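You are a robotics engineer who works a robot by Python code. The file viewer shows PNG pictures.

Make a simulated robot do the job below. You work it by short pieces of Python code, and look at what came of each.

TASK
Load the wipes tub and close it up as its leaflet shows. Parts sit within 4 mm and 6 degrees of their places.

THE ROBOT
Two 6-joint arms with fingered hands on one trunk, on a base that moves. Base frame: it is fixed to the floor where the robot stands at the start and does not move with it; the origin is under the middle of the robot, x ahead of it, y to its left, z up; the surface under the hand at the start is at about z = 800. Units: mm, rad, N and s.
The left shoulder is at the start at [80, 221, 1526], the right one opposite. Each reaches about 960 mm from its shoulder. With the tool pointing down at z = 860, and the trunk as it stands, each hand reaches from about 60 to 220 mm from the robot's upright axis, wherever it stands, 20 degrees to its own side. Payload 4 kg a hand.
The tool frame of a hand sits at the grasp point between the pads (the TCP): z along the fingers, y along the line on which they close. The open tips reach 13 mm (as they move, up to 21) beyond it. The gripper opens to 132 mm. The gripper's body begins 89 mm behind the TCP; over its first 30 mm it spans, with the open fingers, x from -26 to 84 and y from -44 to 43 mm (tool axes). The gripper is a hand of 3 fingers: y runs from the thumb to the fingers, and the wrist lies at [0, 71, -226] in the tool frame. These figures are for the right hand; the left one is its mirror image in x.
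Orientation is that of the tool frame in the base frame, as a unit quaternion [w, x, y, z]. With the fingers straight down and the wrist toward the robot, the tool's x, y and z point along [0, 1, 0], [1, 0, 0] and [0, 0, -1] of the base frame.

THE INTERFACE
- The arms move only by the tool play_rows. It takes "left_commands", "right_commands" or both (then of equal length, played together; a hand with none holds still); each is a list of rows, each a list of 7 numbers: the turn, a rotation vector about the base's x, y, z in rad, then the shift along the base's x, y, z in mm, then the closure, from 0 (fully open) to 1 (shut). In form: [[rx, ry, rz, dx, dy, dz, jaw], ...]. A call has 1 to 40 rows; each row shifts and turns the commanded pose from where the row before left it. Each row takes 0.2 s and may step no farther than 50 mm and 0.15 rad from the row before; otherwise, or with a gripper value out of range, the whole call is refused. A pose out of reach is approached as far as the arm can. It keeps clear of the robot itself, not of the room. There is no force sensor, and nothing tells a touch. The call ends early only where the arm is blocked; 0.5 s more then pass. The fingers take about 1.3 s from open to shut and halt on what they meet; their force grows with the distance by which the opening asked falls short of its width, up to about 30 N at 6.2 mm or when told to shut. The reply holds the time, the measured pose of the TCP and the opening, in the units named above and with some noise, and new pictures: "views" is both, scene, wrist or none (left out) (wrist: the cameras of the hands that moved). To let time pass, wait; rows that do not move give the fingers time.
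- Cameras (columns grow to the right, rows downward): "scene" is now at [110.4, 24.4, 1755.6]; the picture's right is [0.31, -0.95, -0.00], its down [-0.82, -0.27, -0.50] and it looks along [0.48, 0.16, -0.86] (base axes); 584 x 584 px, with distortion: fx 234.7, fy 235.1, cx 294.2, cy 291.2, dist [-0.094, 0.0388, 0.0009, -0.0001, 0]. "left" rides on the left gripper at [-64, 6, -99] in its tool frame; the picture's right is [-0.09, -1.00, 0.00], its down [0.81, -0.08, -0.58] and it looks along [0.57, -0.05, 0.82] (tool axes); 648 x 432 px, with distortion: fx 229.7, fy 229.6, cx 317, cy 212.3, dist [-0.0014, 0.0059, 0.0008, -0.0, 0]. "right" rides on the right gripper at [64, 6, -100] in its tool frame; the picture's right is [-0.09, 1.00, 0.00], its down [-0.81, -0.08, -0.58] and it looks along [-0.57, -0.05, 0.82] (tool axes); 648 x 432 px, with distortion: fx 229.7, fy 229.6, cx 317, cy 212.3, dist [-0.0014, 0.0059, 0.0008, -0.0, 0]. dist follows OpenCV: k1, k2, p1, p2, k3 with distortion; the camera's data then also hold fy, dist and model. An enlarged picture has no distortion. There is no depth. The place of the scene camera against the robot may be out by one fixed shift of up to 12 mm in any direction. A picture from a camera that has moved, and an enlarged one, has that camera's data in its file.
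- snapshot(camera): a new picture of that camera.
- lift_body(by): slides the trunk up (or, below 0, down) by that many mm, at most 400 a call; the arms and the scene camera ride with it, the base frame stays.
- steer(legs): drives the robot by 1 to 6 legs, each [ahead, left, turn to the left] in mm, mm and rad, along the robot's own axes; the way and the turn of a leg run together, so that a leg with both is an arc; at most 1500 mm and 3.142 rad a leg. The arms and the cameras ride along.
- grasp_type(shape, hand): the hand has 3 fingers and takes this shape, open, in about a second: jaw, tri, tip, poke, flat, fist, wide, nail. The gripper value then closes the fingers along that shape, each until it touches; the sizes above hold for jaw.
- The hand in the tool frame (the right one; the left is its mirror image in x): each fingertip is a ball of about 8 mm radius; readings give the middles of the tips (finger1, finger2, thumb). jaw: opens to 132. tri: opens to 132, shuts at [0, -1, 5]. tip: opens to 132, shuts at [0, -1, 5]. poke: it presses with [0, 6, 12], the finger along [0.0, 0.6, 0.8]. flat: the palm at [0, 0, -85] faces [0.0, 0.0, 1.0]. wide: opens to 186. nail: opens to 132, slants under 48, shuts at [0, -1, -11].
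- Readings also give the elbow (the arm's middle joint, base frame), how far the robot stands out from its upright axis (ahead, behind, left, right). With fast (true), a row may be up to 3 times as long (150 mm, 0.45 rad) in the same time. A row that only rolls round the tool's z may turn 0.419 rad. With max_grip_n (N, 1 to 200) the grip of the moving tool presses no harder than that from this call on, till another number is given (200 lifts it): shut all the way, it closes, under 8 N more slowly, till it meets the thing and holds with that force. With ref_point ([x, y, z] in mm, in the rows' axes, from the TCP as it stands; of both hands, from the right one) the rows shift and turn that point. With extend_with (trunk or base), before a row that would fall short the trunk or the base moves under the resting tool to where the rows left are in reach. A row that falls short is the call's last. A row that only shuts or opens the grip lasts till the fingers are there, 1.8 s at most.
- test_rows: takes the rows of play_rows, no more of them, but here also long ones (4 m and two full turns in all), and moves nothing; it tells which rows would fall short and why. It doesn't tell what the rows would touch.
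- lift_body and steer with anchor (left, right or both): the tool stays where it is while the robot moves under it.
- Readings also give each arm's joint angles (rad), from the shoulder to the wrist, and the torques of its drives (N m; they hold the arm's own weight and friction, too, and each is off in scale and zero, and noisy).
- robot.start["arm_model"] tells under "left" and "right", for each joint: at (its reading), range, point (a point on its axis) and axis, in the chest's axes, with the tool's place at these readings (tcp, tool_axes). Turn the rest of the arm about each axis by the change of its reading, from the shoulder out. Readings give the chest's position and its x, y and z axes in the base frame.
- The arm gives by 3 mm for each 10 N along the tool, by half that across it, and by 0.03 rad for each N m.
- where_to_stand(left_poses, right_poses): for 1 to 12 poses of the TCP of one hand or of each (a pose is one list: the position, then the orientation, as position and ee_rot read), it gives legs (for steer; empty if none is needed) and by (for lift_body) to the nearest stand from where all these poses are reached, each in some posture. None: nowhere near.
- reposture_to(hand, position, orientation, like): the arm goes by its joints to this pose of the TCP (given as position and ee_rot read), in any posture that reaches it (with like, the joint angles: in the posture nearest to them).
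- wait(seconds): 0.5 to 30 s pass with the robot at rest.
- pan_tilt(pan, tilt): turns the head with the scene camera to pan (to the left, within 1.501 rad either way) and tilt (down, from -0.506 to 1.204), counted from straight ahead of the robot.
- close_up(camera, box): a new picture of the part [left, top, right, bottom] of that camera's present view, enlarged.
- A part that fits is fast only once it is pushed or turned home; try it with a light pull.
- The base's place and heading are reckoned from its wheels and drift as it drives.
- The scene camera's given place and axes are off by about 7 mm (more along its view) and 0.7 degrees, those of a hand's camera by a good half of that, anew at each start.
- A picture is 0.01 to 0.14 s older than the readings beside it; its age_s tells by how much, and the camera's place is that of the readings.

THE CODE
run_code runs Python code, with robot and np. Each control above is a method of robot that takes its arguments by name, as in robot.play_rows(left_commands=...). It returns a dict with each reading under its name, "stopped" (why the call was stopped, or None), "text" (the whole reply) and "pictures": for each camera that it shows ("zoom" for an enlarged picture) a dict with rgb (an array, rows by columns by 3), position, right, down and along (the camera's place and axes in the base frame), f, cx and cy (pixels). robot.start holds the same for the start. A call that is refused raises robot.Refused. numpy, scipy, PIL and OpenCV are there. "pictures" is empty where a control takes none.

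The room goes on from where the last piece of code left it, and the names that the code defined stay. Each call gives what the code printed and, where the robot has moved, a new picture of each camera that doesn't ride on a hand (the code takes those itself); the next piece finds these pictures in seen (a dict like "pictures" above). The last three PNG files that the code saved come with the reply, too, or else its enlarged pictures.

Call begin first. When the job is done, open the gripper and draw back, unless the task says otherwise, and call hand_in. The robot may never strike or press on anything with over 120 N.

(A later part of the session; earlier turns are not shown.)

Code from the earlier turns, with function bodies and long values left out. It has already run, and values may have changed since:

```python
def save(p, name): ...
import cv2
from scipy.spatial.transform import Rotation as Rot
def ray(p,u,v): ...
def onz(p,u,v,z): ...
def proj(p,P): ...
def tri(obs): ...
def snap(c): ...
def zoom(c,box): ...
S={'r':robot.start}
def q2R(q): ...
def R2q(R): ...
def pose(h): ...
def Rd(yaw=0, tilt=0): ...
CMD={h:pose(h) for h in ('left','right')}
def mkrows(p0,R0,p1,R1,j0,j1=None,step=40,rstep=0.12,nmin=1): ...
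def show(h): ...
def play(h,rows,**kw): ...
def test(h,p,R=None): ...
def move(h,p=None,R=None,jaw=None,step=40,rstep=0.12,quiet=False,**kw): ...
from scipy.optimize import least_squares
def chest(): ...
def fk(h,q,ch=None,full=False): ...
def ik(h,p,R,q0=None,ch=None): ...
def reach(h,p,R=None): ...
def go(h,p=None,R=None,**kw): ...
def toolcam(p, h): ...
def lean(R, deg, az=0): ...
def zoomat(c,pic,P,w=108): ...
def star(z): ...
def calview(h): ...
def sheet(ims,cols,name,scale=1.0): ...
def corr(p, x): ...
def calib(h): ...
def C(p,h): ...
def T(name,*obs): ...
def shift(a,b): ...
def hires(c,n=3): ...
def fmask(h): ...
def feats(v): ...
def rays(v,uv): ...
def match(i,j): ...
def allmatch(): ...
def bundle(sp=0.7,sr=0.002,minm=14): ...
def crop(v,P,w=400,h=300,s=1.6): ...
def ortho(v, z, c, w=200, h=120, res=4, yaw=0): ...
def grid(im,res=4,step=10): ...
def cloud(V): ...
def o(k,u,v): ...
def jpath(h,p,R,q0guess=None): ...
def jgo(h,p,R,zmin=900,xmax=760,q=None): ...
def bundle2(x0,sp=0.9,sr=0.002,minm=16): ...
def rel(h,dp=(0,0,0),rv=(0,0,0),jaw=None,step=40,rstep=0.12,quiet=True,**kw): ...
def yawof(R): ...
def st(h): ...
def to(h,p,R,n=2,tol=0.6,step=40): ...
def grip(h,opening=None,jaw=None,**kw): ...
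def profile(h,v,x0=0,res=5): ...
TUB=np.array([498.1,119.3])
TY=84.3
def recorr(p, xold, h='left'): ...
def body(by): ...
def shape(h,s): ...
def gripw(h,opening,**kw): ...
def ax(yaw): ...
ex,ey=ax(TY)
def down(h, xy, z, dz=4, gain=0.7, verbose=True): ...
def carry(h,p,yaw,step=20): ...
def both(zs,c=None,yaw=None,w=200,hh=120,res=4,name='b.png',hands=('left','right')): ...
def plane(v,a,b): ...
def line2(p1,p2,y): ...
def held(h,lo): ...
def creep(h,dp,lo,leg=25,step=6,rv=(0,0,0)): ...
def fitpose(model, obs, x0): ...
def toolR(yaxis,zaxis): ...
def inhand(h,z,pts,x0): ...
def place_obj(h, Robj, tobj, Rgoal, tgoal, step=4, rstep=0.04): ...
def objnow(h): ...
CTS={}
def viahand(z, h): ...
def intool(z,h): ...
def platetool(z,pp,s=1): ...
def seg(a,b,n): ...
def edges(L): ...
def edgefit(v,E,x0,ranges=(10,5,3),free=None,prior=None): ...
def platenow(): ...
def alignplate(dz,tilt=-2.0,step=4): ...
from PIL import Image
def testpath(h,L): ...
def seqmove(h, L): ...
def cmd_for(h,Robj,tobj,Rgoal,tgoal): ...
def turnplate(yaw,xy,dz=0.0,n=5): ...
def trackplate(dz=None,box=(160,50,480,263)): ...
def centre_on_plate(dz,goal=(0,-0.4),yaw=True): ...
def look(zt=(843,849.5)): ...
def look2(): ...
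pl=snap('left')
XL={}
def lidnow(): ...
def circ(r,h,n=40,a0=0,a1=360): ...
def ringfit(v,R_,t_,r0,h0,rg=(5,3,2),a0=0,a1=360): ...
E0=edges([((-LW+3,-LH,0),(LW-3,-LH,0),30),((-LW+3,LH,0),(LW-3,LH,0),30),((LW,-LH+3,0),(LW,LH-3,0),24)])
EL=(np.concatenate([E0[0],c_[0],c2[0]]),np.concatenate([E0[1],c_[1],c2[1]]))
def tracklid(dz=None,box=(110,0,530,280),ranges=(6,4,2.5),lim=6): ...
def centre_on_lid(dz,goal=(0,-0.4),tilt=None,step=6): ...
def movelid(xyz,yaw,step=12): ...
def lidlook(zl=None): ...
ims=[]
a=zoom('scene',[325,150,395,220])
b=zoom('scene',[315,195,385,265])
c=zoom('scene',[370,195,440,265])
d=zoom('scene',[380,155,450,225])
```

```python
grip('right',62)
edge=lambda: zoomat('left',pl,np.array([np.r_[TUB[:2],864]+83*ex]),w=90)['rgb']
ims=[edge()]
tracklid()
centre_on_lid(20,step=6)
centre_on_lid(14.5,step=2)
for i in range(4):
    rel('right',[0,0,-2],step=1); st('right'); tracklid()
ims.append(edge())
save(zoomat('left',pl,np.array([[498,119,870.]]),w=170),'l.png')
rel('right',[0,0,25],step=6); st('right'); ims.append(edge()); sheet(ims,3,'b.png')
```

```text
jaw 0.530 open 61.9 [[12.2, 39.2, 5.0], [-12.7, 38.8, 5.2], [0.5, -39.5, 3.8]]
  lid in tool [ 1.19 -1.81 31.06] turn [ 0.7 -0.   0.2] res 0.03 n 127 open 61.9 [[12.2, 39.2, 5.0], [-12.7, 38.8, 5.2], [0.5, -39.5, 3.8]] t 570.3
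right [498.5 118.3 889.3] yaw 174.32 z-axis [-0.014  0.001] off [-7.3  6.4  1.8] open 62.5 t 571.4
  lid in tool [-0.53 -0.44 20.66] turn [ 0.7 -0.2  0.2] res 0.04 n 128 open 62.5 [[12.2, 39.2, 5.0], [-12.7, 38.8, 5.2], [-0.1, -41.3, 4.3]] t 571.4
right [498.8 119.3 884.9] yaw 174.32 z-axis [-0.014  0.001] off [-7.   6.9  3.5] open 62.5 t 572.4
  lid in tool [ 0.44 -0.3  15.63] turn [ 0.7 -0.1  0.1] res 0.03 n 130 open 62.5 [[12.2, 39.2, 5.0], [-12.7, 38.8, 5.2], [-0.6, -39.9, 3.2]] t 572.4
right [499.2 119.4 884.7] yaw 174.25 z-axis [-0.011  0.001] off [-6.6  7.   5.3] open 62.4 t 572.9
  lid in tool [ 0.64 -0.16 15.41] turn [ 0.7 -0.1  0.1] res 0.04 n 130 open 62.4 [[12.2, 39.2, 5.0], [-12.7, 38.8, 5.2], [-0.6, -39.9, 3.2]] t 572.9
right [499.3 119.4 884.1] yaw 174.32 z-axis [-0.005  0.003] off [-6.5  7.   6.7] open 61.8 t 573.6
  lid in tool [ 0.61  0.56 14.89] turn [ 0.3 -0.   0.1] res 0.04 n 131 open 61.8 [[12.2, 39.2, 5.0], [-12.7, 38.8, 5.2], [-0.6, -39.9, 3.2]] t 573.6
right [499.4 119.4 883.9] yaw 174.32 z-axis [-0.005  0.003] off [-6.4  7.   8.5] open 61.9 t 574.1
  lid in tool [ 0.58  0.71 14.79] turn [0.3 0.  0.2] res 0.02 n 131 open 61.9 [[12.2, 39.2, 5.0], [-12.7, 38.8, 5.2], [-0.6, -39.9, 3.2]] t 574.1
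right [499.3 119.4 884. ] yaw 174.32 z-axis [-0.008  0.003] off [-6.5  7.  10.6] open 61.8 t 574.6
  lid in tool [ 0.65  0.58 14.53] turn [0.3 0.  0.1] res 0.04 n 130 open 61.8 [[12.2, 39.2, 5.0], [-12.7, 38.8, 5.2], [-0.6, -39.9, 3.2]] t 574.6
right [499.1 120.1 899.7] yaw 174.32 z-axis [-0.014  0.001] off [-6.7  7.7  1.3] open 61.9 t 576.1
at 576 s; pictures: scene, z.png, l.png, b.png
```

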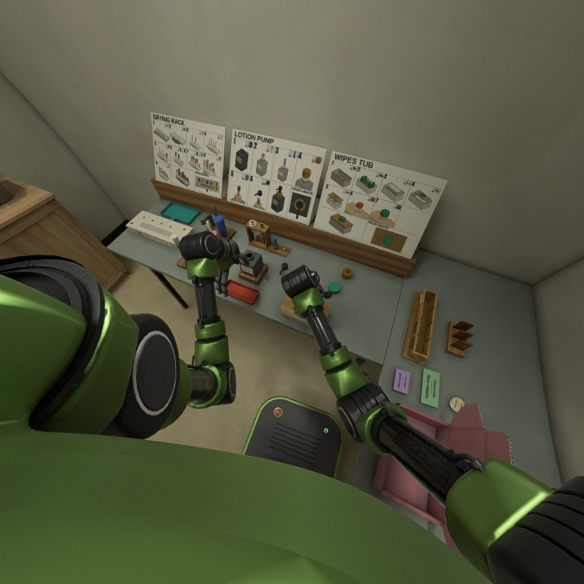

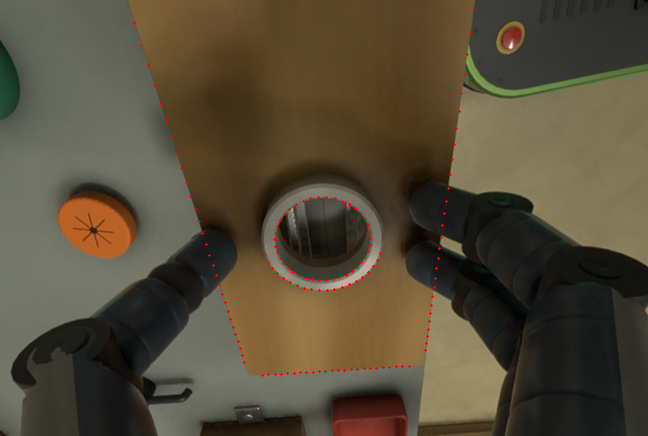

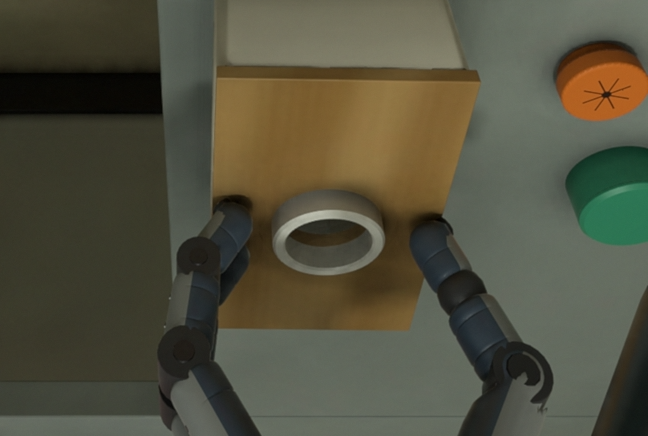

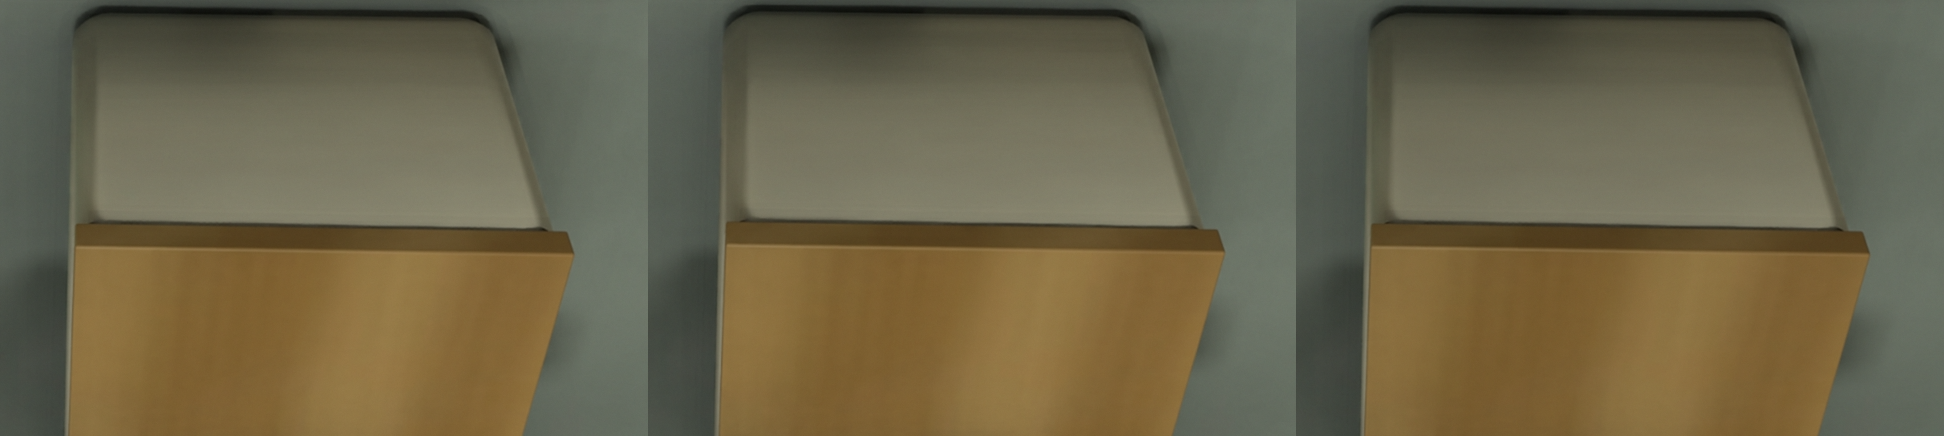

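```python
XL['x'][5]+=16; tracklid(); LIDF=lidnow(); print('lid',LIDF[1])
go('right',[634,116,900],Rd(174)); go('right',[634,116,850],Rd(174)); st('right')
NZ=np.array([627.1,122.9])
pr=snap('right')
vr=viahand(zoomat('right',pr,np.array([np.r_[NZ,810]]),w=110),'right'); vl=C(zoomat('left',pl,np.array([np.r_[NZ,810]]),w=60),'left')
sheet([grid(ortho(v,z_,NZ,60,60,8,84),8,5) for v in (vr,vl) for z_ in (815.4,808,801)],3,'b.png'); sheet([vr['rgb'],vl['rgb']],2,'l.png')
```

```text
lid in tool [ 0.8   0.27 31.11] turn [ 0.9 -0.   0.2] res 0.03 n 129 open 61.9 [[12.2, 39.2, 5.0], [-10.8, 40.0, 5.5], [-0.6, -39.9, 3.2]] t 576.1
lid [498.317 119.354 868.594]
right pos [628.8 121.7 902.8] err [-5.2  5.7  2.8] rerr [-0.5  0.3 -0.2] open 62.0 t 577.4 stopped None
right pos [629.4 119.7 852.5] err [-4.6  3.7  2.5] rerr [-0.5  0.3 -0.2] open 62.0 t 578.4 stopped None
right [629.4 119.7 852.5] yaw 173.84 z-axis [-0.006 -0.008] off [-4.6  3.7  2.5] open 62.0 t 578.4
at 578 s; pictures: scene, z.png, b.png, l.png
```

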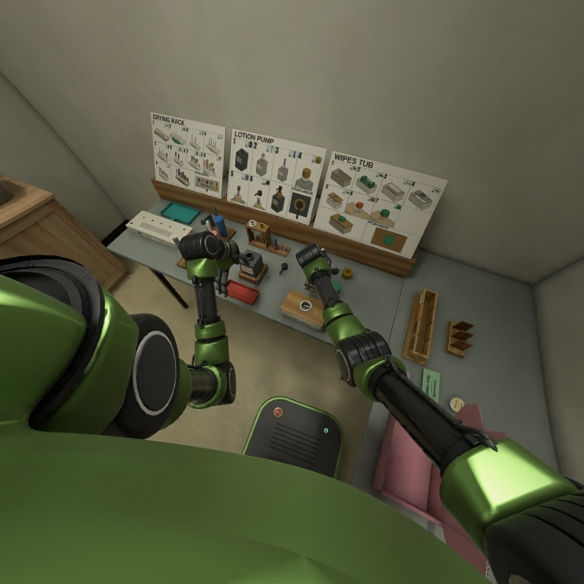

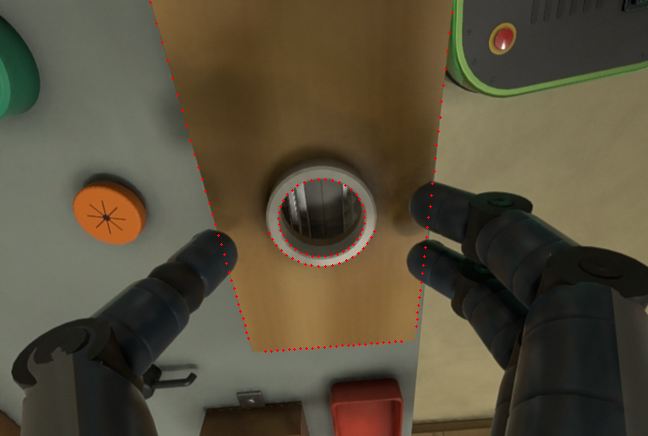

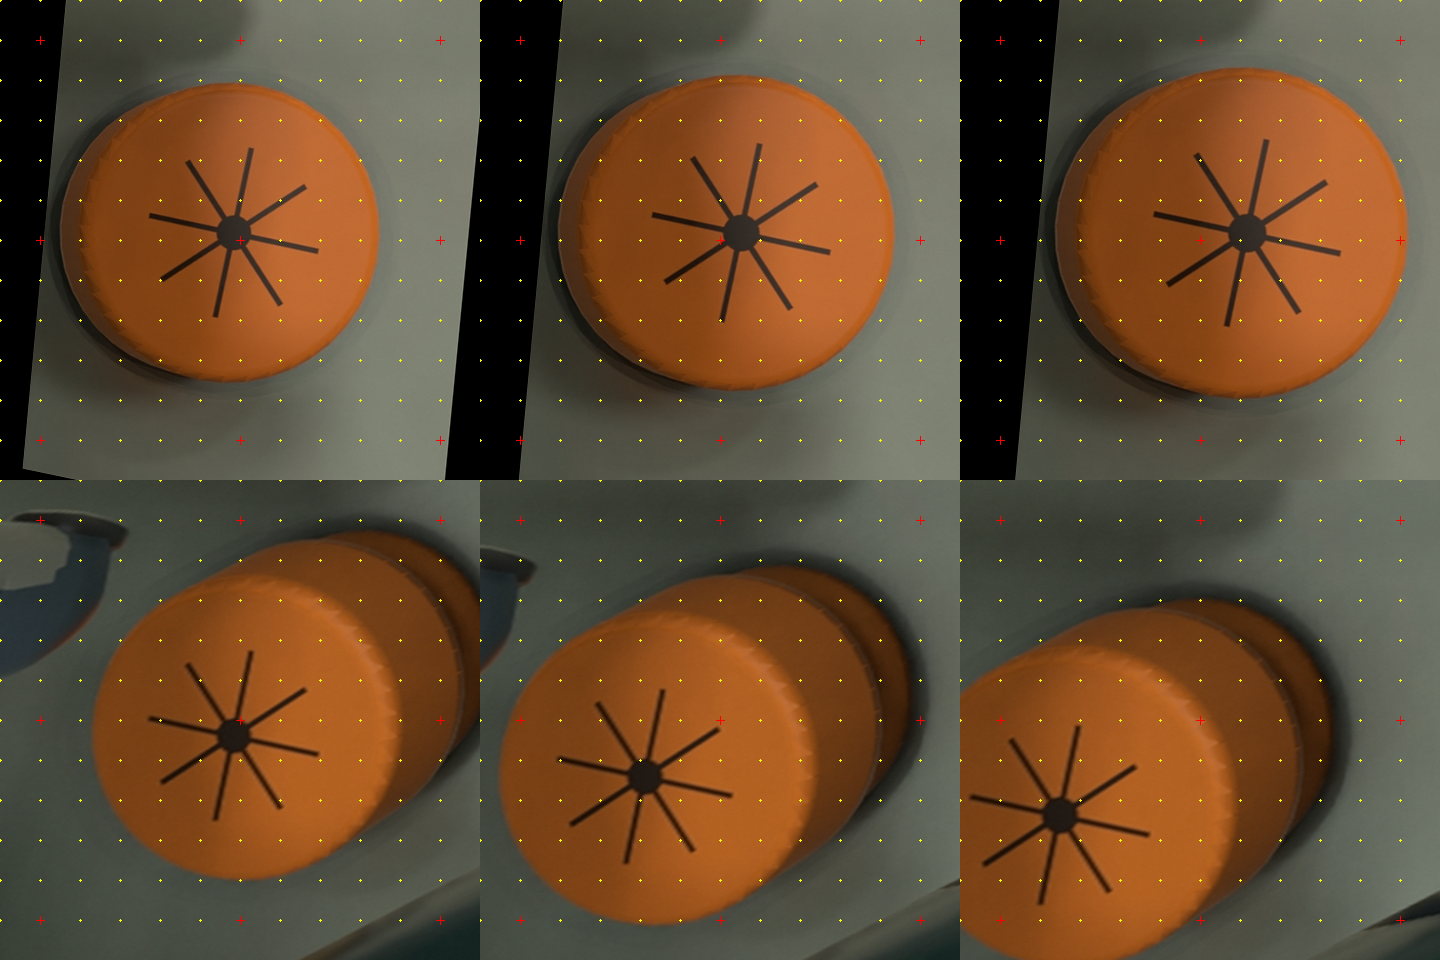

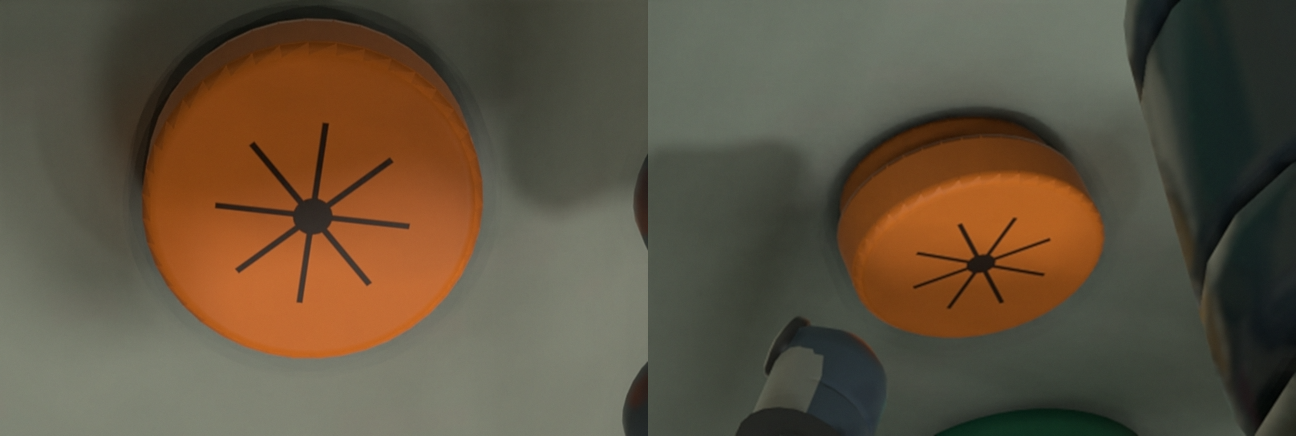

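```python
XD={}
def disc(r,est=None,box=None,fix=None,lim=5,a=100,ranges=(8,4,2.5),Rt=None,name='z.png',verbose=True):
    # silhouette of the far half of a level disc; pose in the right tool frame
    p,R=pose('right'); t0=XD['t'] if est is None else np.array(est,float)
    up=R.inv().apply([0,0,1]) if Rt is None else np.array(Rt,float)
    xx=np.array([-1.,0,0]); xx-=up*(xx@up); xx/=np.linalg.norm(xx); Rm=Rot.from_matrix(np.c_[xx,np.cross(up,xx),up])
    v=dict(pr); v.update(CTS['right']); u=proj(v,t0[None])[0]; w=2*229.7*(r+12)/np.linalg.norm(t0-CTS['right']['position'])*1.5
    w=max(w,108); hh=w*432/648
    z=zoom('right',[max(0,u[0]-w/2),max(0,u[1]-hh/2),max(0,u[0]-w/2)+w,max(0,u[1]-hh/2)+hh]); zt=intool(z,'right')
    E=circ(r,0,70,-a,a); x0=np.r_[Rm.as_rotvec(),t0]
    x,res,k=edgefit(zt,E,x0,ranges=(24,)+tuple(ranges),free=[3,4,5] if fix is None else [3,4])
    im=z['rgb'].copy()
    for q in proj(zt,Rm.apply(E[0])+x[3:]):
        if np.all(np.abs(q)<1e4): cv2.circle(im,(int(round(q[0])),int(round(q[1]))),1,(0,0,255),-1)
    Image.fromarray(im).save(name)
    if verbose: print('  disc in tool',x[3:].round(2),'world',(p+R.apply(x[3:])).round(1),'res %.2f n %d'%(res,k),'open',S['r']['right_opening'],S['r']['right_fingertips'],'t',S['r']['clock'])
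    if np.linalg.norm(x[3:]-t0)>lim or k<35: raise RuntimeError('disc fit off')
    XD['t']=x[3:]; return x[3:]
p,R=pose('right')
for r_ in (18.5,18.75,19):
    disc(r_,est=R.inv().apply(np.array([626.2,122.2,814.4])-p))
```

```text
disc in tool [-1.08  3.43 35.52] world [625.9 120.8 817. ] res 0.00 n 70 open 62.0 [[12.2, 39.2, 5.0], [-10.8, 40.0, 5.5], [-0.6, -39.9, 3.2]] t 578.4
  disc in tool [-1.96  3.41 37.35] world [626.  121.7 815.1] res 0.02 n 70 open 62.0 [[12.2, 39.2, 5.0], [-10.8, 40.0, 5.5], [-0.6, -39.9, 3.2]] t 578.4
  disc in tool [-2.76  3.4  39.12] world [626.1 122.5 813.4] res 0.01 n 70 open 62.0 [[12.2, 39.2, 5.0], [-10.8, 40.0, 5.5], [-0.6, -39.9, 3.2]] t 578.4
at 578 s; pictures: z.png
```

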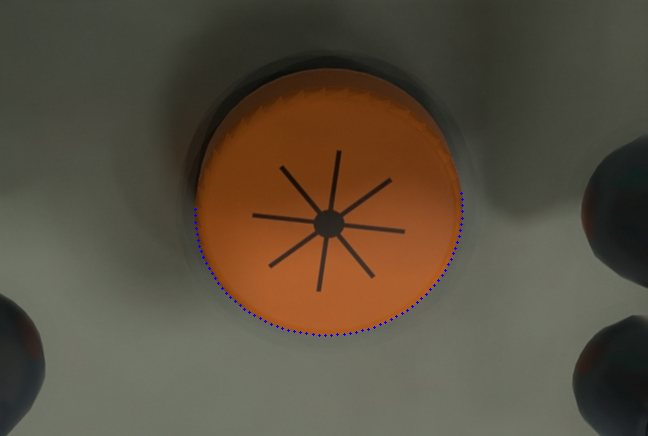

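```python
grip('right',44)
disc(18.8)
def to_disc(r,goal,step=6):
    p,R=pose('right'); d=XD['t']-np.array(goal,float); assert np.linalg.norm(d[:2])<7 and -3<d[2]<50
    rel('right',R.apply(d),step=step); XD['t']=np.array(goal,float); st('right'); return disc(r)
to_disc(18.8,(0,0.6,13),step=8)
t=XD['t'].copy()
for r_ in (18.5,19,18.8): disc(r_,est=t)
save(zoomat('left',pl,np.array([np.r_[NZ,815]]),w=70),'l.png')
```

```text
jaw 0.666 open 42.5 [[12.5, 29.9, 5.4], [-11.9, 29.0, 4.6], [-0.6, -30.7, 3.9]]
  disc in tool [-2.02  3.58 36.68] world [626.1 121.9 815.8] res 0.01 n 70 open 42.5 [[12.5, 29.9, 5.4], [-11.9, 29.0, 4.6], [-0.6, -30.7, 3.9]] t 579.7
right [625.6 123.7 829.3] yaw 173.84 z-axis [-0.006 -0.008] off [-5.5  5.5  3. ] open 42.7 t 580.7
  disc in tool [ 0.65 -2.27 13.52] world [627.7 122.7 815.8] res 0.01 n 70 open 42.7 [[12.5, 29.9, 5.4], [-11.8, 30.9, 6.2], [1.0, -31.7, 4.4]] t 580.7
  disc in tool [ 1.64 -2.17 11.71] world [627.5 121.7 817.6] res 0.01 n 70 open 42.7 [[12.5, 29.9, 5.4], [-11.8, 30.9, 6.2], [1.0, -31.7, 4.4]] t 580.7
  disc in tool [ 0.03 -2.35 14.7 ] world [627.8 123.3 814.6] res 0.02 n 70 open 42.7 [[12.5, 29.9, 5.4], [-11.8, 30.9, 6.2], [1.0, -31.7, 4.4]] t 580.7
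  disc in tool [ 0.65 -2.28 13.52] world [627.7 122.7 815.8] res 0.03 n 70 open 42.7 [[12.5, 29.9, 5.4], [-11.8, 30.9, 6.2], [1.0, -31.7, 4.4]] t 580.7
at 581 s; pictures: scene, z.png, l.png
```

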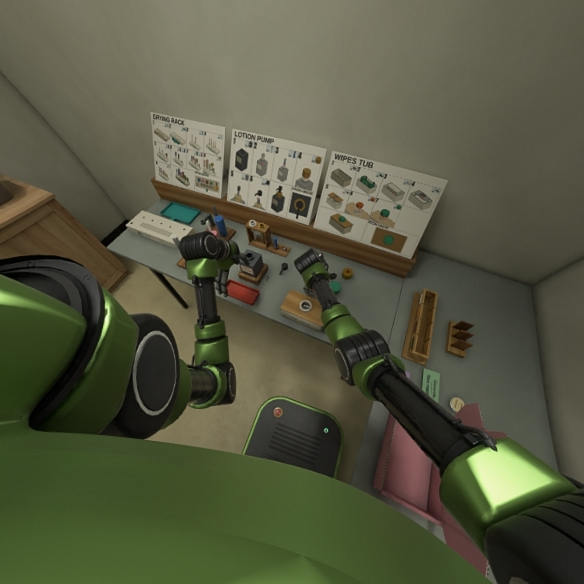

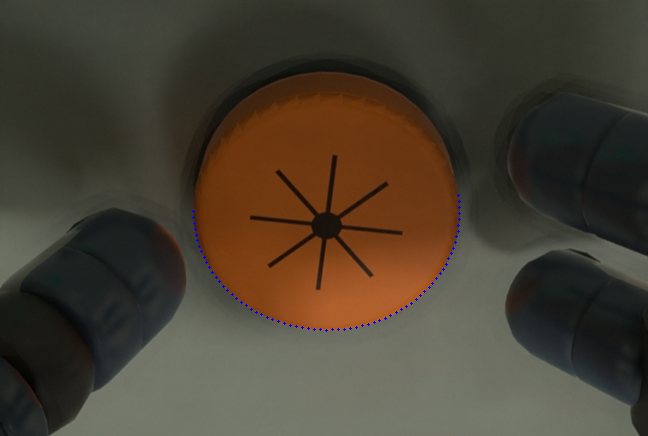

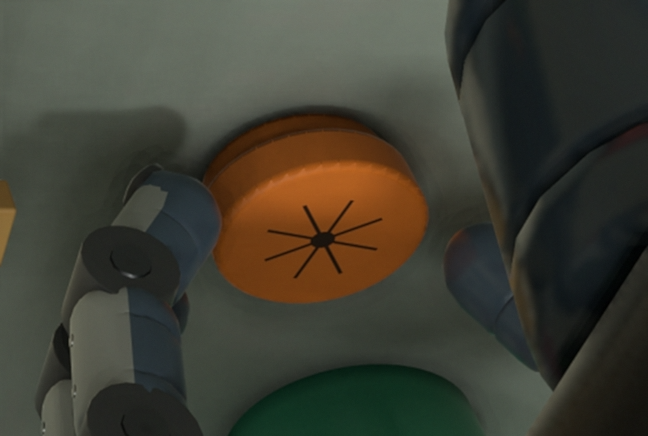

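```python
disc(18.9)
to_disc(18.9,(0,0.6,6),step=3)
to_disc(18.9,(0,0.6,1.2),step=2)
save(zoomat('left',pl,np.array([np.r_[NZ,815]]),w=70),'l.png')
```

```text
disc in tool [ 0.33 -2.32 14.12] world [627.8 123.  815.2] res 0.01 n 70 open 42.7 [[12.5, 29.9, 5.4], [-11.8, 30.9, 6.2], [1.0, -31.7, 4.4]] t 580.7
right [627.2 124.3 819.8] yaw 173.84 z-axis [-0.005 -0.007] off [-6.8  6.8  1.6] open 42.7 t 581.7
  disc in tool [0.48 0.26 5.96] world [626.9 123.8 813.8] res 0.02 n 70 open 42.7 [[12.5, 29.9, 5.4], [-11.8, 30.9, 6.2], [1.0, -31.7, 4.4]] t 581.7
right [625.9 123.2 815.3] yaw 173.84 z-axis [-0.005 -0.007] off [-8.3  6.3  1.9] open 42.7 t 582.8
  disc in tool [-0.36 -0.67  2.19] world [626.6 123.5 813.1] res 0.02 n 70 open 42.7 [[12.5, 29.9, 5.4], [-11.8, 30.9, 6.2], [1.0, -31.7, 4.4]] t 582.8
at 583 s; pictures: scene, z.png, l.png
```

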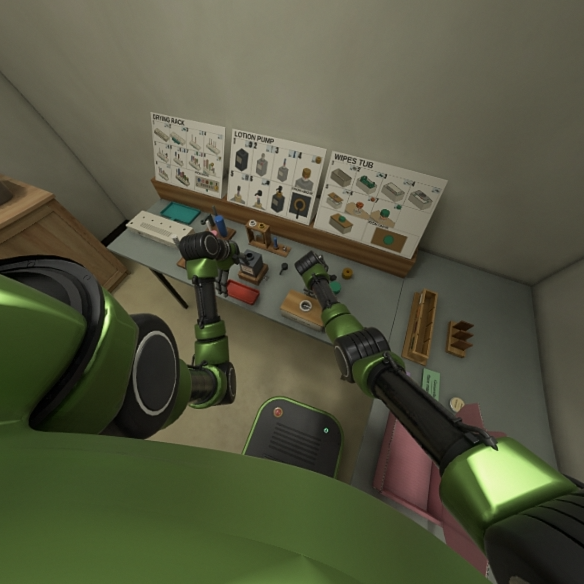

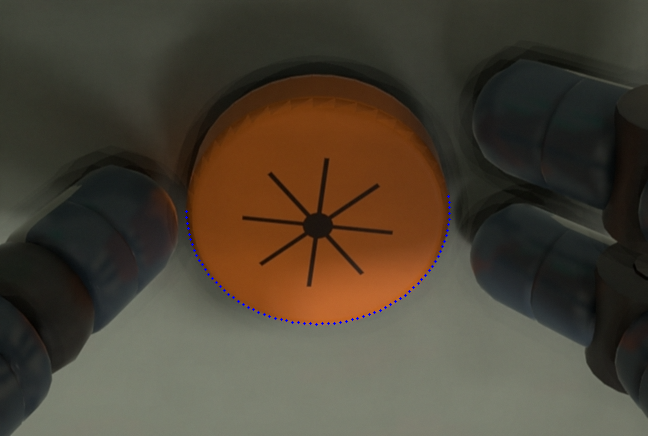

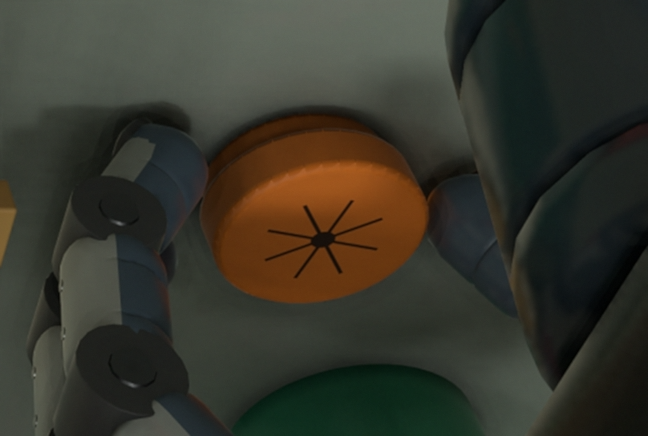

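```python
rel('right',[0.8,0,0.5],step=1)
grip('right',jaw=1.0,max_grip_n=6); st('right'); disc(18.9)
rel('right',[0,0,6],step=2); st('right'); disc(18.9)
for i in range(2):
    held('right',25)
    p0,R0=CMD['right']
    seqmove('right',[(p0+[0,8,1],R0,3),(p0+[0,-8,0],R0,4),(p0,R0,3)])
    disc(18.9)
save(zoomat('left',pl,np.array([np.r_[NZ,815]]),w=70),'l.png')
```

```text
jaw 1.000 open 30.8 [[12.0, 24.1, 4.8], [-11.6, 23.0, 5.0], [-0.1, -23.7, 4.4]]
right [626.3 122.9 815.5] yaw 173.84 z-axis [-0.005 -0.007] off [-8.7  6.   1.6] open 30.8 t 584.6
  disc in tool [0.66 1.55 1.32] world [624.7 122.4 814.2] res 0.05 n 62 open 30.8 [[12.0, 24.1, 4.8], [-11.6, 23.0, 5.0], [-0.1, -23.7, 4.4]] t 584.6
right [627.9 124.3 822.3] yaw 173.84 z-axis [-0.005 -0.007] off [-7.1  7.4  2.4] open 30.9 t 585.6
  disc in tool [0.63 1.37 1.3 ] world [626.5 123.8 821. ] res 0.03 n 61 open 30.9 [[12.0, 24.1, 4.8], [-11.6, 23.0, 5.0], [-0.1, -23.7, 4.4]] t 585.6
  disc in tool [0.7  1.36 1.2 ] world [625.6 123.7 821.1] res 0.06 n 61 open 30.9 [[12.0, 24.1, 4.8], [-11.6, 23.0, 5.0], [-0.1, -23.7, 4.4]] t 588.0
  disc in tool [0.67 1.36 1.23] world [625.9 123.7 821.2] res 0.03 n 61 open 30.9 [[12.0, 24.1, 4.8], [-11.6, 23.0, 5.0], [-0.1, -23.7, 4.4]] t 590.6
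at 591 s; pictures: scene, z.png, l.png
```

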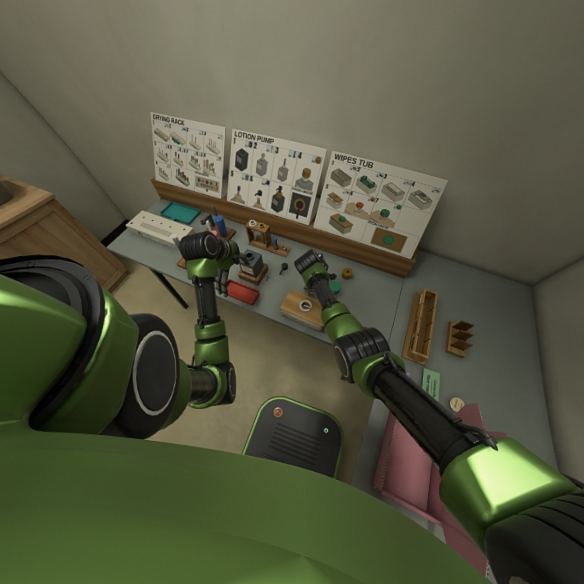

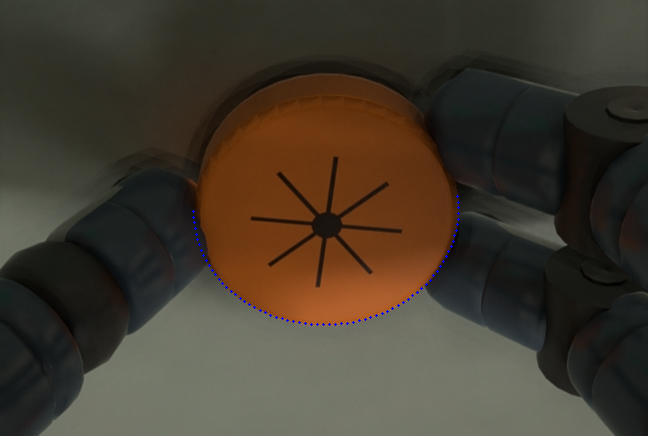

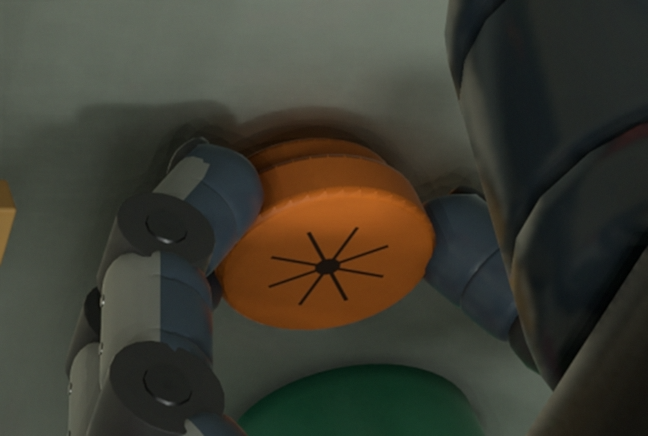

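```python
carry('right',[620,122,908],174.3,step=14); held('right',25)
p,R=pose('right'); tgt=LIDF[1][:2]-R.apply(XD['t'])[:2]
carry('right',[tgt[0],tgt[1],904],174.3,step=14); held('right',25); disc(18.9,name='d.png')
p,R=pose('right'); XL['x']=np.r_[(R.inv()*LIDF[0]).as_rotvec(),R.inv().apply(LIDF[1]-p)]
ELfull=EL
c3=circ(21.9,9.55,24,130,230); c4=circ(17.1,9.55,20,140,220)
EL=(np.concatenate([E0[0],c4[0]]),np.concatenate([E0[1],c4[1]]))
tracklid(ranges=(8,4,2.5)); print(lidnow()[1])
save(zoomat('left',pl,np.array([[498,119,885.]]),w=80),'l.png')
```

```text
right [622.7 123.6 906.2] yaw 174.25 z-axis [-0.005 -0.007] off [-5.   8.9  0.7] open 30.9 t 592.6
right [498.3 116.9 905.2] yaw 174.81 z-axis [ 0.001 -0.007] off [-6.5  5.9  1.9] open 30.9 t 595.0
  disc in tool [0.78 1.29 1.04] world [496.9 116.2 904.2] res 0.05 n 61 open 30.9 [[12.0, 24.1, 4.8], [-11.6, 23.0, 5.0], [-0.1, -23.7, 4.4]] t 595.0
  lid in tool [-3.72  0.14 36.1 ] turn [0.9 1.1 1.2] res 0.05 n 86 open 30.9 [[12.0, 24.1, 4.8], [-11.6, 23.0, 5.0], [-0.1, -23.7, 4.4]] t 595.0
[498.535 120.361 869.076]
at 595 s; pictures: scene, d.png, z.png, l.png
```

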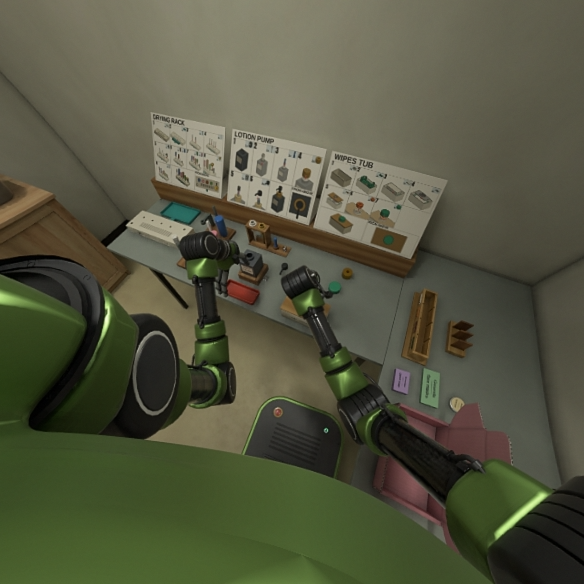

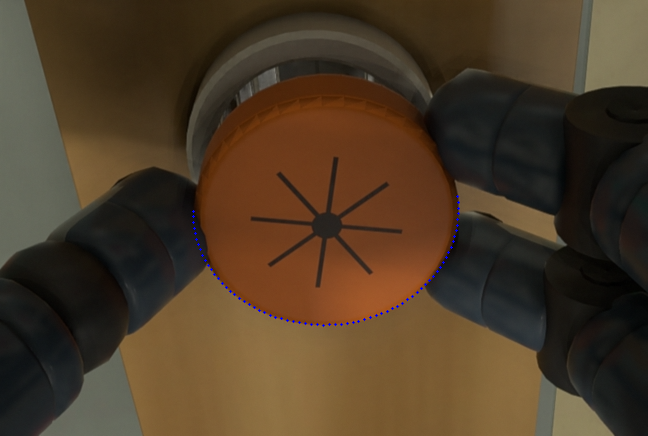

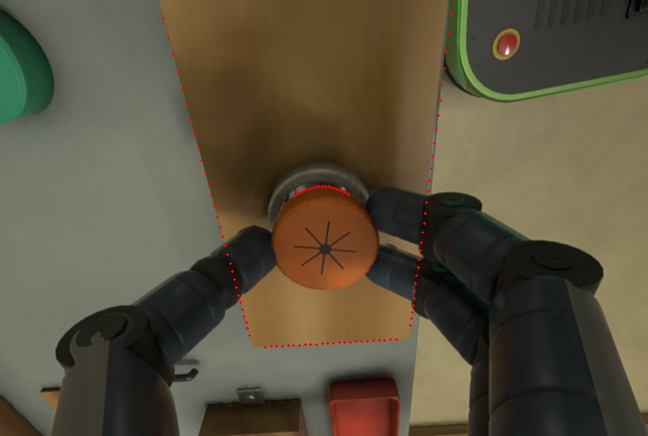

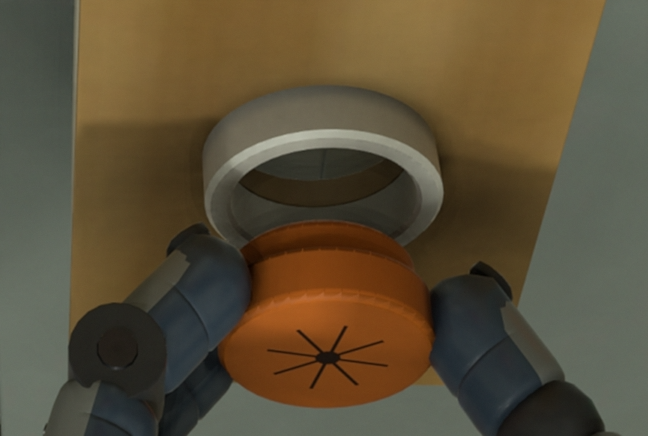

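```python
EL=E0
def tracklid2(lim=5):
    # lid is level on the tub: fit only its place and heading
    p,R=pose('right'); z=zoom('right',(100,30,540,323)); x0=XL['x'].copy(); x0[:3]=(R.inv()*LIDF[0]).as_rotvec()
    x,r,k=edgefit(intool(z,'right'),E0,x0,ranges=(8,4,2.5),free=[3,4,5])
    print('  lid in tool',x[3:].round(2),'world',(p+R.apply(x[3:])).round(1),'res %.2f n %d'%(r,k),'open',S['r']['right_opening'],'t',S['r']['clock'])
    if np.linalg.norm(x[3:]-x0[3:])>lim or k<45: raise RuntimeError('lid fit off')
    XL['x']=x; return x[3:]
def over_collar(goal,step=3):
    p,R=pose('right'); d=XL['x'][3:]-np.array(goal,float); assert np.linalg.norm(d[:2])<7 and -8<d[2]<30
    rel('right',R.apply(d),step=step); XL['x'][3:]=goal; st('right'); return tracklid2()
tracklid2()
over_collar((0.4,1.3,28))
def starcheck():
    vl=C(zoomat('left',pl,np.array([[498,119,885.]]),w=80),'left'); p,R=pose('right'); zt=p[2]-XD['t'][2]+0.5
    sheet([grid(ortho(vl,z_,LIDF[1],70,70,8,TY),8,5) for z_ in (zt,LIDF[1][2]+9.55)],2,'b.png'); save(vl,'l.png'); print(zt)
disc(19,name='d.png'); starcheck()
```

```text
lid in tool [-1.01  0.01 35.83] world [498.4 117.7 869.4] res 0.03 n 64 open 30.9 t 595.0
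right [499.2 119.  897.1] yaw 174.73 z-axis [-0.002 -0.007] off [-7.   6.8  1.6] open 30.9 t 596.0
  lid in tool [-0.83  0.32 29.41] world [498.9 119.7 867.7] res 0.03 n 64 open 30.9 t 596.0
  disc in tool [0.35 1.3  1.7 ] world [497.9 118.8 895.4] res 0.03 n 61 open 30.9 [[12.0, 24.1, 4.8], [-11.6, 23.0, 5.0], [-0.1, -23.7, 4.4]] t 596.0
895.9008363066114
at 596 s; pictures: scene, d.png, b.png, l.png
```

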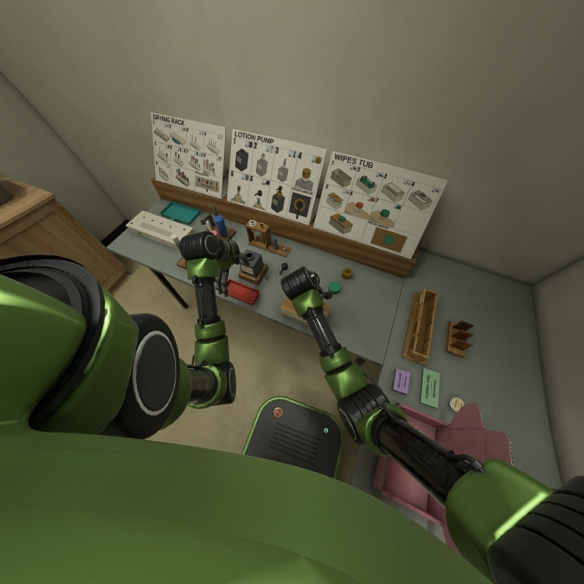

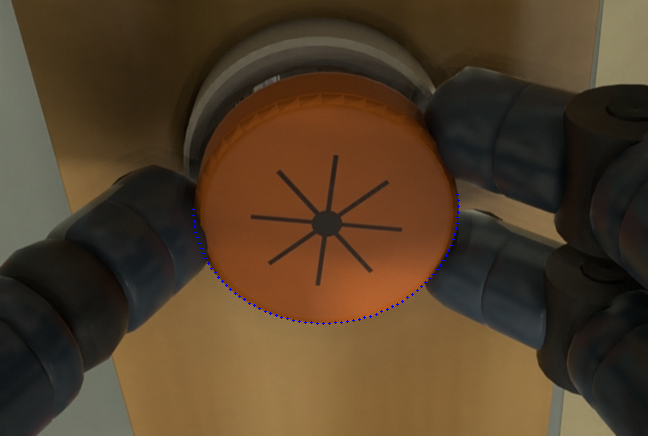

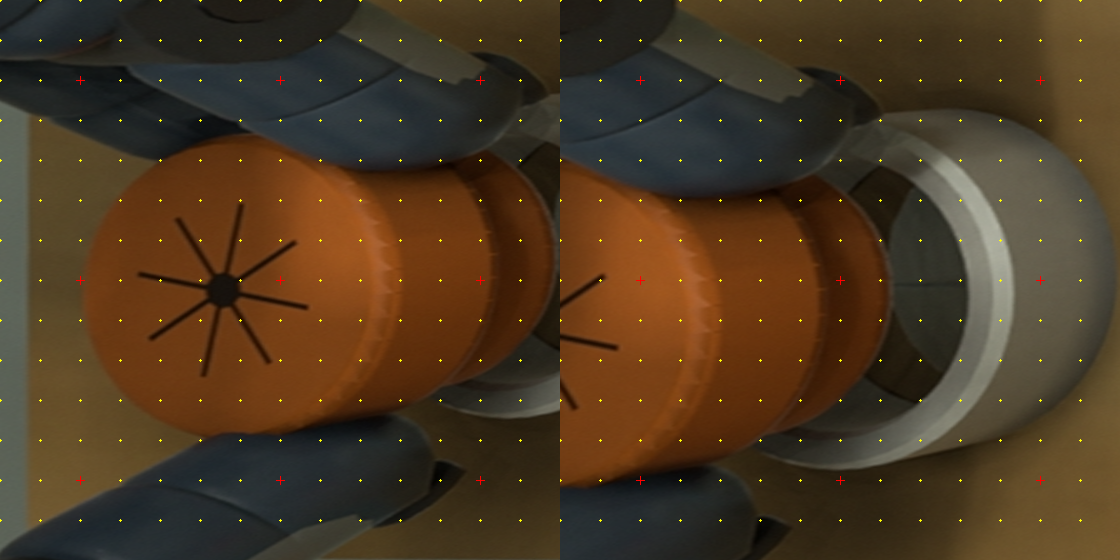

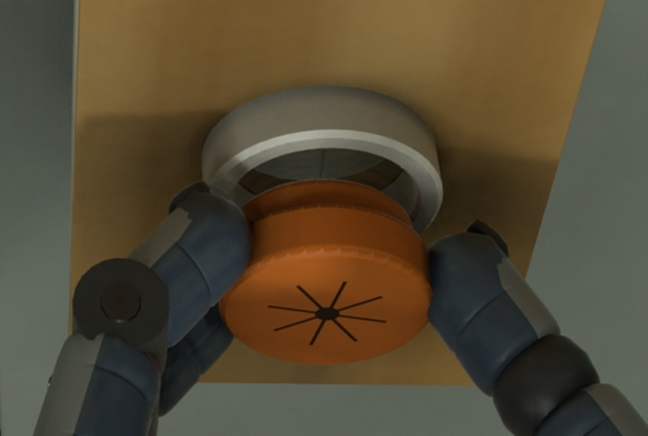

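```python
def blob(v,P0,rad=7):
    # centre of the star's dark hub near world/tool point P0
    u=proj(v,np.array(P0,float)[None])[0]; g=v['rgb'][...,0].astype(np.float32)
    s=np.linalg.norm(proj(v,(np.array(P0,float)+np.array(v['right'])*1.0)[None])[0]-u)
    gb=cv2.GaussianBlur(g,(0,0),1.0*s); Y,X_=np.mgrid[:g.shape[0],:g.shape[1]]
    m=(X_-u[0])**2+(Y-u[1])**2<(rad*s)**2; i=np.argmin(np.where(m,gb,1e9)); y,x=np.unravel_index(i,g.shape)
    w=np.clip(np.percentile(gb[m],50)-gb,0,None)**2*((X_-x)**2+(Y-y)**2<(2.5*s)**2)
    return np.array([(w*X_).sum(),(w*Y).sum()])/w.sum()
def rayz(v,uv,z):
    d=np.array(v['along'])+np.array(v['right'])*(uv[0]-v['cx'])/v['f']+np.array(v['down'])*(uv[1]-v['cy'])/v['f']
    o=np.array(v['position']); return o+d*(z-o[2])/d[2]
# collar as the left camera sees it
vl=C(zoomat('left',pl,np.array([[498,119,885.]]),w=80),'left')
ZC=878.1
y,e=ringfit(vl,LIDF[0],np.r_[LIDF[1][:2],ZC-9.55],21.9,9.55,rg=(6,3,2),a0=-100,a1=45); print('collar left',y,e)
CL=np.r_[(LIDF[1]+LIDF[0].apply([y[0],y[1],0]))[:2],ZC]
def startri():
    p,R=pose('right'); cr=p+R.apply(XL['x'][3:])+[0,0,9.55]
    vr=viahand(zoom('right',[260,130,380,210]),'right'); vl=C(zoomat('left',pl,np.array([[498,119,885.]]),w=80),'left')
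    s0=p+R.apply(XD['t'])+[0,0,1.3]; ur=blob(vr,s0); ul=blob(vl,s0-cr+CL+[0,-3,0])
    f=lambda H:((rayz(vr,ur,cr[2]+H)-cr)[:2],(rayz(vl,ul,CL[2]+H)-CL)[:2])
    H=least_squares(lambda H:(f(H[0])[0]-f(H[0])[1])@ex[:2],[15.]).x[0]; a,b=f(H)
    print('star %.2f above collar top; along %.2f; across right %.2f left %.2f'%(H,a@ex[:2],a@ey[:2],b@ey[:2]),ur.round(0),ul.round(0)); save(vl,'l.png'); save(vr,'d.png')
    return H,a@ex[:2],(a+b)@ey[:2]/2
startri()
```

```text
collar left [-0.37  -1.77  21.929] 0.040758236372889556
star 20.56 above collar top; along -1.75; across right 1.11 left 1.29 [328. 366.] [327. 313.]
at 596 s; pictures: l.png, d.png
```

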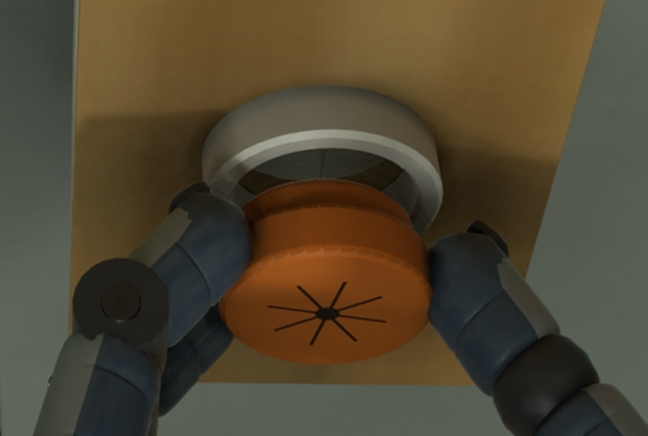

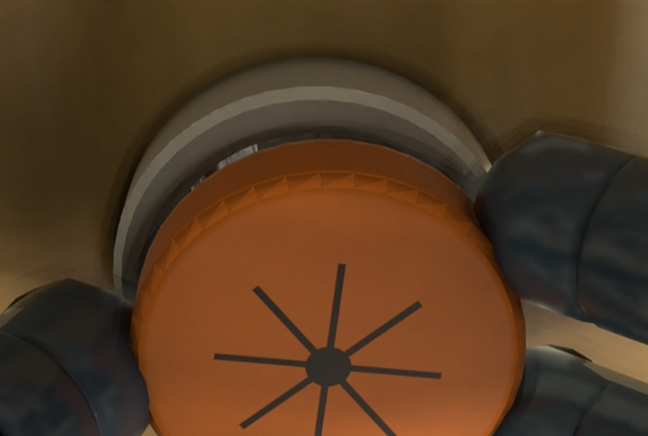

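```python
def nz_step(dz,e,gain=1.0):
    d=-gain*(e[1]*ex+e[2]*ey)+[0,0,-dz]; assert np.linalg.norm(d[:2])<4
    rel('right',d,step=1.5); XL['x'][3:]-=pose('right')[1].inv().apply(d); st('right'); tracklid2(); return startri()
e=nz_step(3.0,(20.56,-1.75,1.2))
if abs(e[1])>0.7 or abs(e[2])>0.7: e=nz_step(0.8,e,0.8)
```

```text
right [500.7 122.3 895.8] yaw 174.89 z-axis [-0.    -0.009] off [-6.9  8.4  3.3] open 30.5 t 597.0
  lid in tool [ 2.77  1.06 27.23] world [499.4 119.4 868.6] res 0.01 n 66 open 30.5 t 597.0
star 18.33 above collar top; along 1.86; across right -0.44 left -0.43 [318. 366.] [337. 290.]
right [499.8 119.5 894.8] yaw 174.89 z-axis [-0.    -0.009] off [-7.3  7.1  3.1] open 30.4 t 597.9
  lid in tool [ 1.46  0.8  26.18] world [498.9 117.9 868.6] res 0.02 n 67 open 30.4 t 597.9
star 17.53 above collar top; along 0.24; across right -0.02 left -0.01 [320. 365.] [334. 291.]
at 598 s; pictures: scene, l.png, d.png
```

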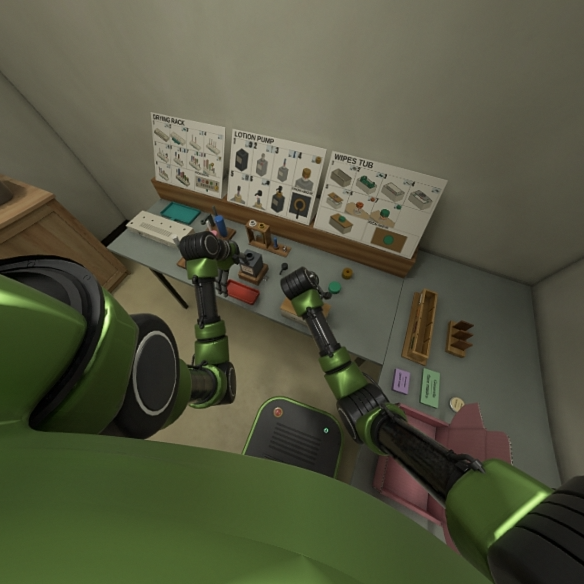

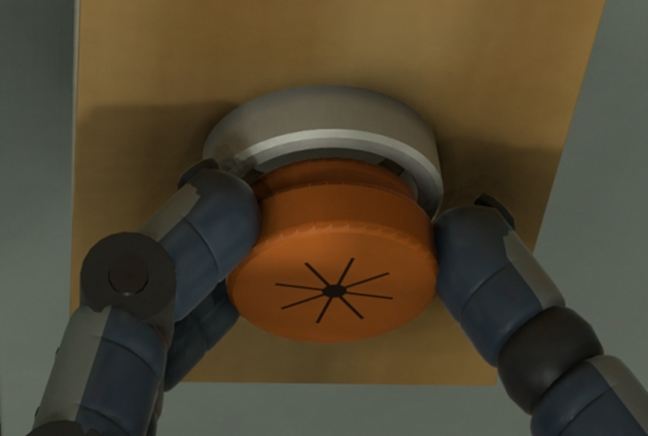

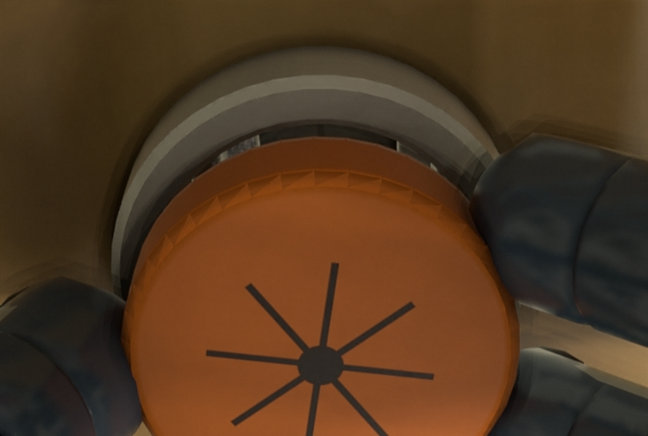

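```python
for i in range(4):
    H0=e[0]
    e=nz_step(2.0,e,0.5 if H0>14 else 0.0)
    if H0-e[0]<0.6 and i>0: break
print(S['r']['right_fingertips'])
```

```text
right [500.  119.8 892.8] yaw 174.89 z-axis [-0.002 -0.007] off [-7.   7.5  3.1] open 30.8 t 598.7
  lid in tool [ 1.17  1.34 24.73] world [498.5 118.6 868.1] res 0.02 n 68 open 30.8 t 598.7
star 16.37 above collar top; along 0.17; across right 0.21 left 0.19 [329. 368.] [333. 284.]
right [500.  119.9 892.9] yaw 174.89 z-axis [-0.    -0.006] off [-7.1  7.7  5.2] open 30.9 t 599.4
  lid in tool [ 0.98  1.3  23.98] world [498.6 118.9 868.9] res 0.02 n 68 open 30.9 t 599.4
star 15.74 above collar top; along 0.25; across right 0.38 left 0.36 [330. 371.] [332. 281.]
right [500.  120.5 890.4] yaw 174.89 z-axis [-0.    -0.006] off [-7.3  8.4  4.7] open 31.2 t 600.1
  lid in tool [ 1.03  1.34 22.75] world [498.6 119.5 867.7] res 0.01 n 68 open 31.2 t 600.1
star 14.73 above collar top; along 0.21; across right 0.43 left 0.43 [331. 372.] [331. 275.]
right [500.1 120.4 890.1] yaw 174.89 z-axis [-0.    -0.006] off [-7.4  8.5  6.4] open 31.3 t 600.6
  lid in tool [ 1.08  1.45 22.13] world [498.6 119.3 868. ] res 0.02 n 67 open 31.3 t 600.6
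star 14.20 above collar top; along 0.35; across right 0.42 left 0.44 [332. 373.] [331. 272.]
[[11.8, 23.6, 4.9], [-12.2, 22.6, 4.0], [-0.3, -23.2, 4.1]]
at 601 s; pictures: scene, l.png, d.png
```

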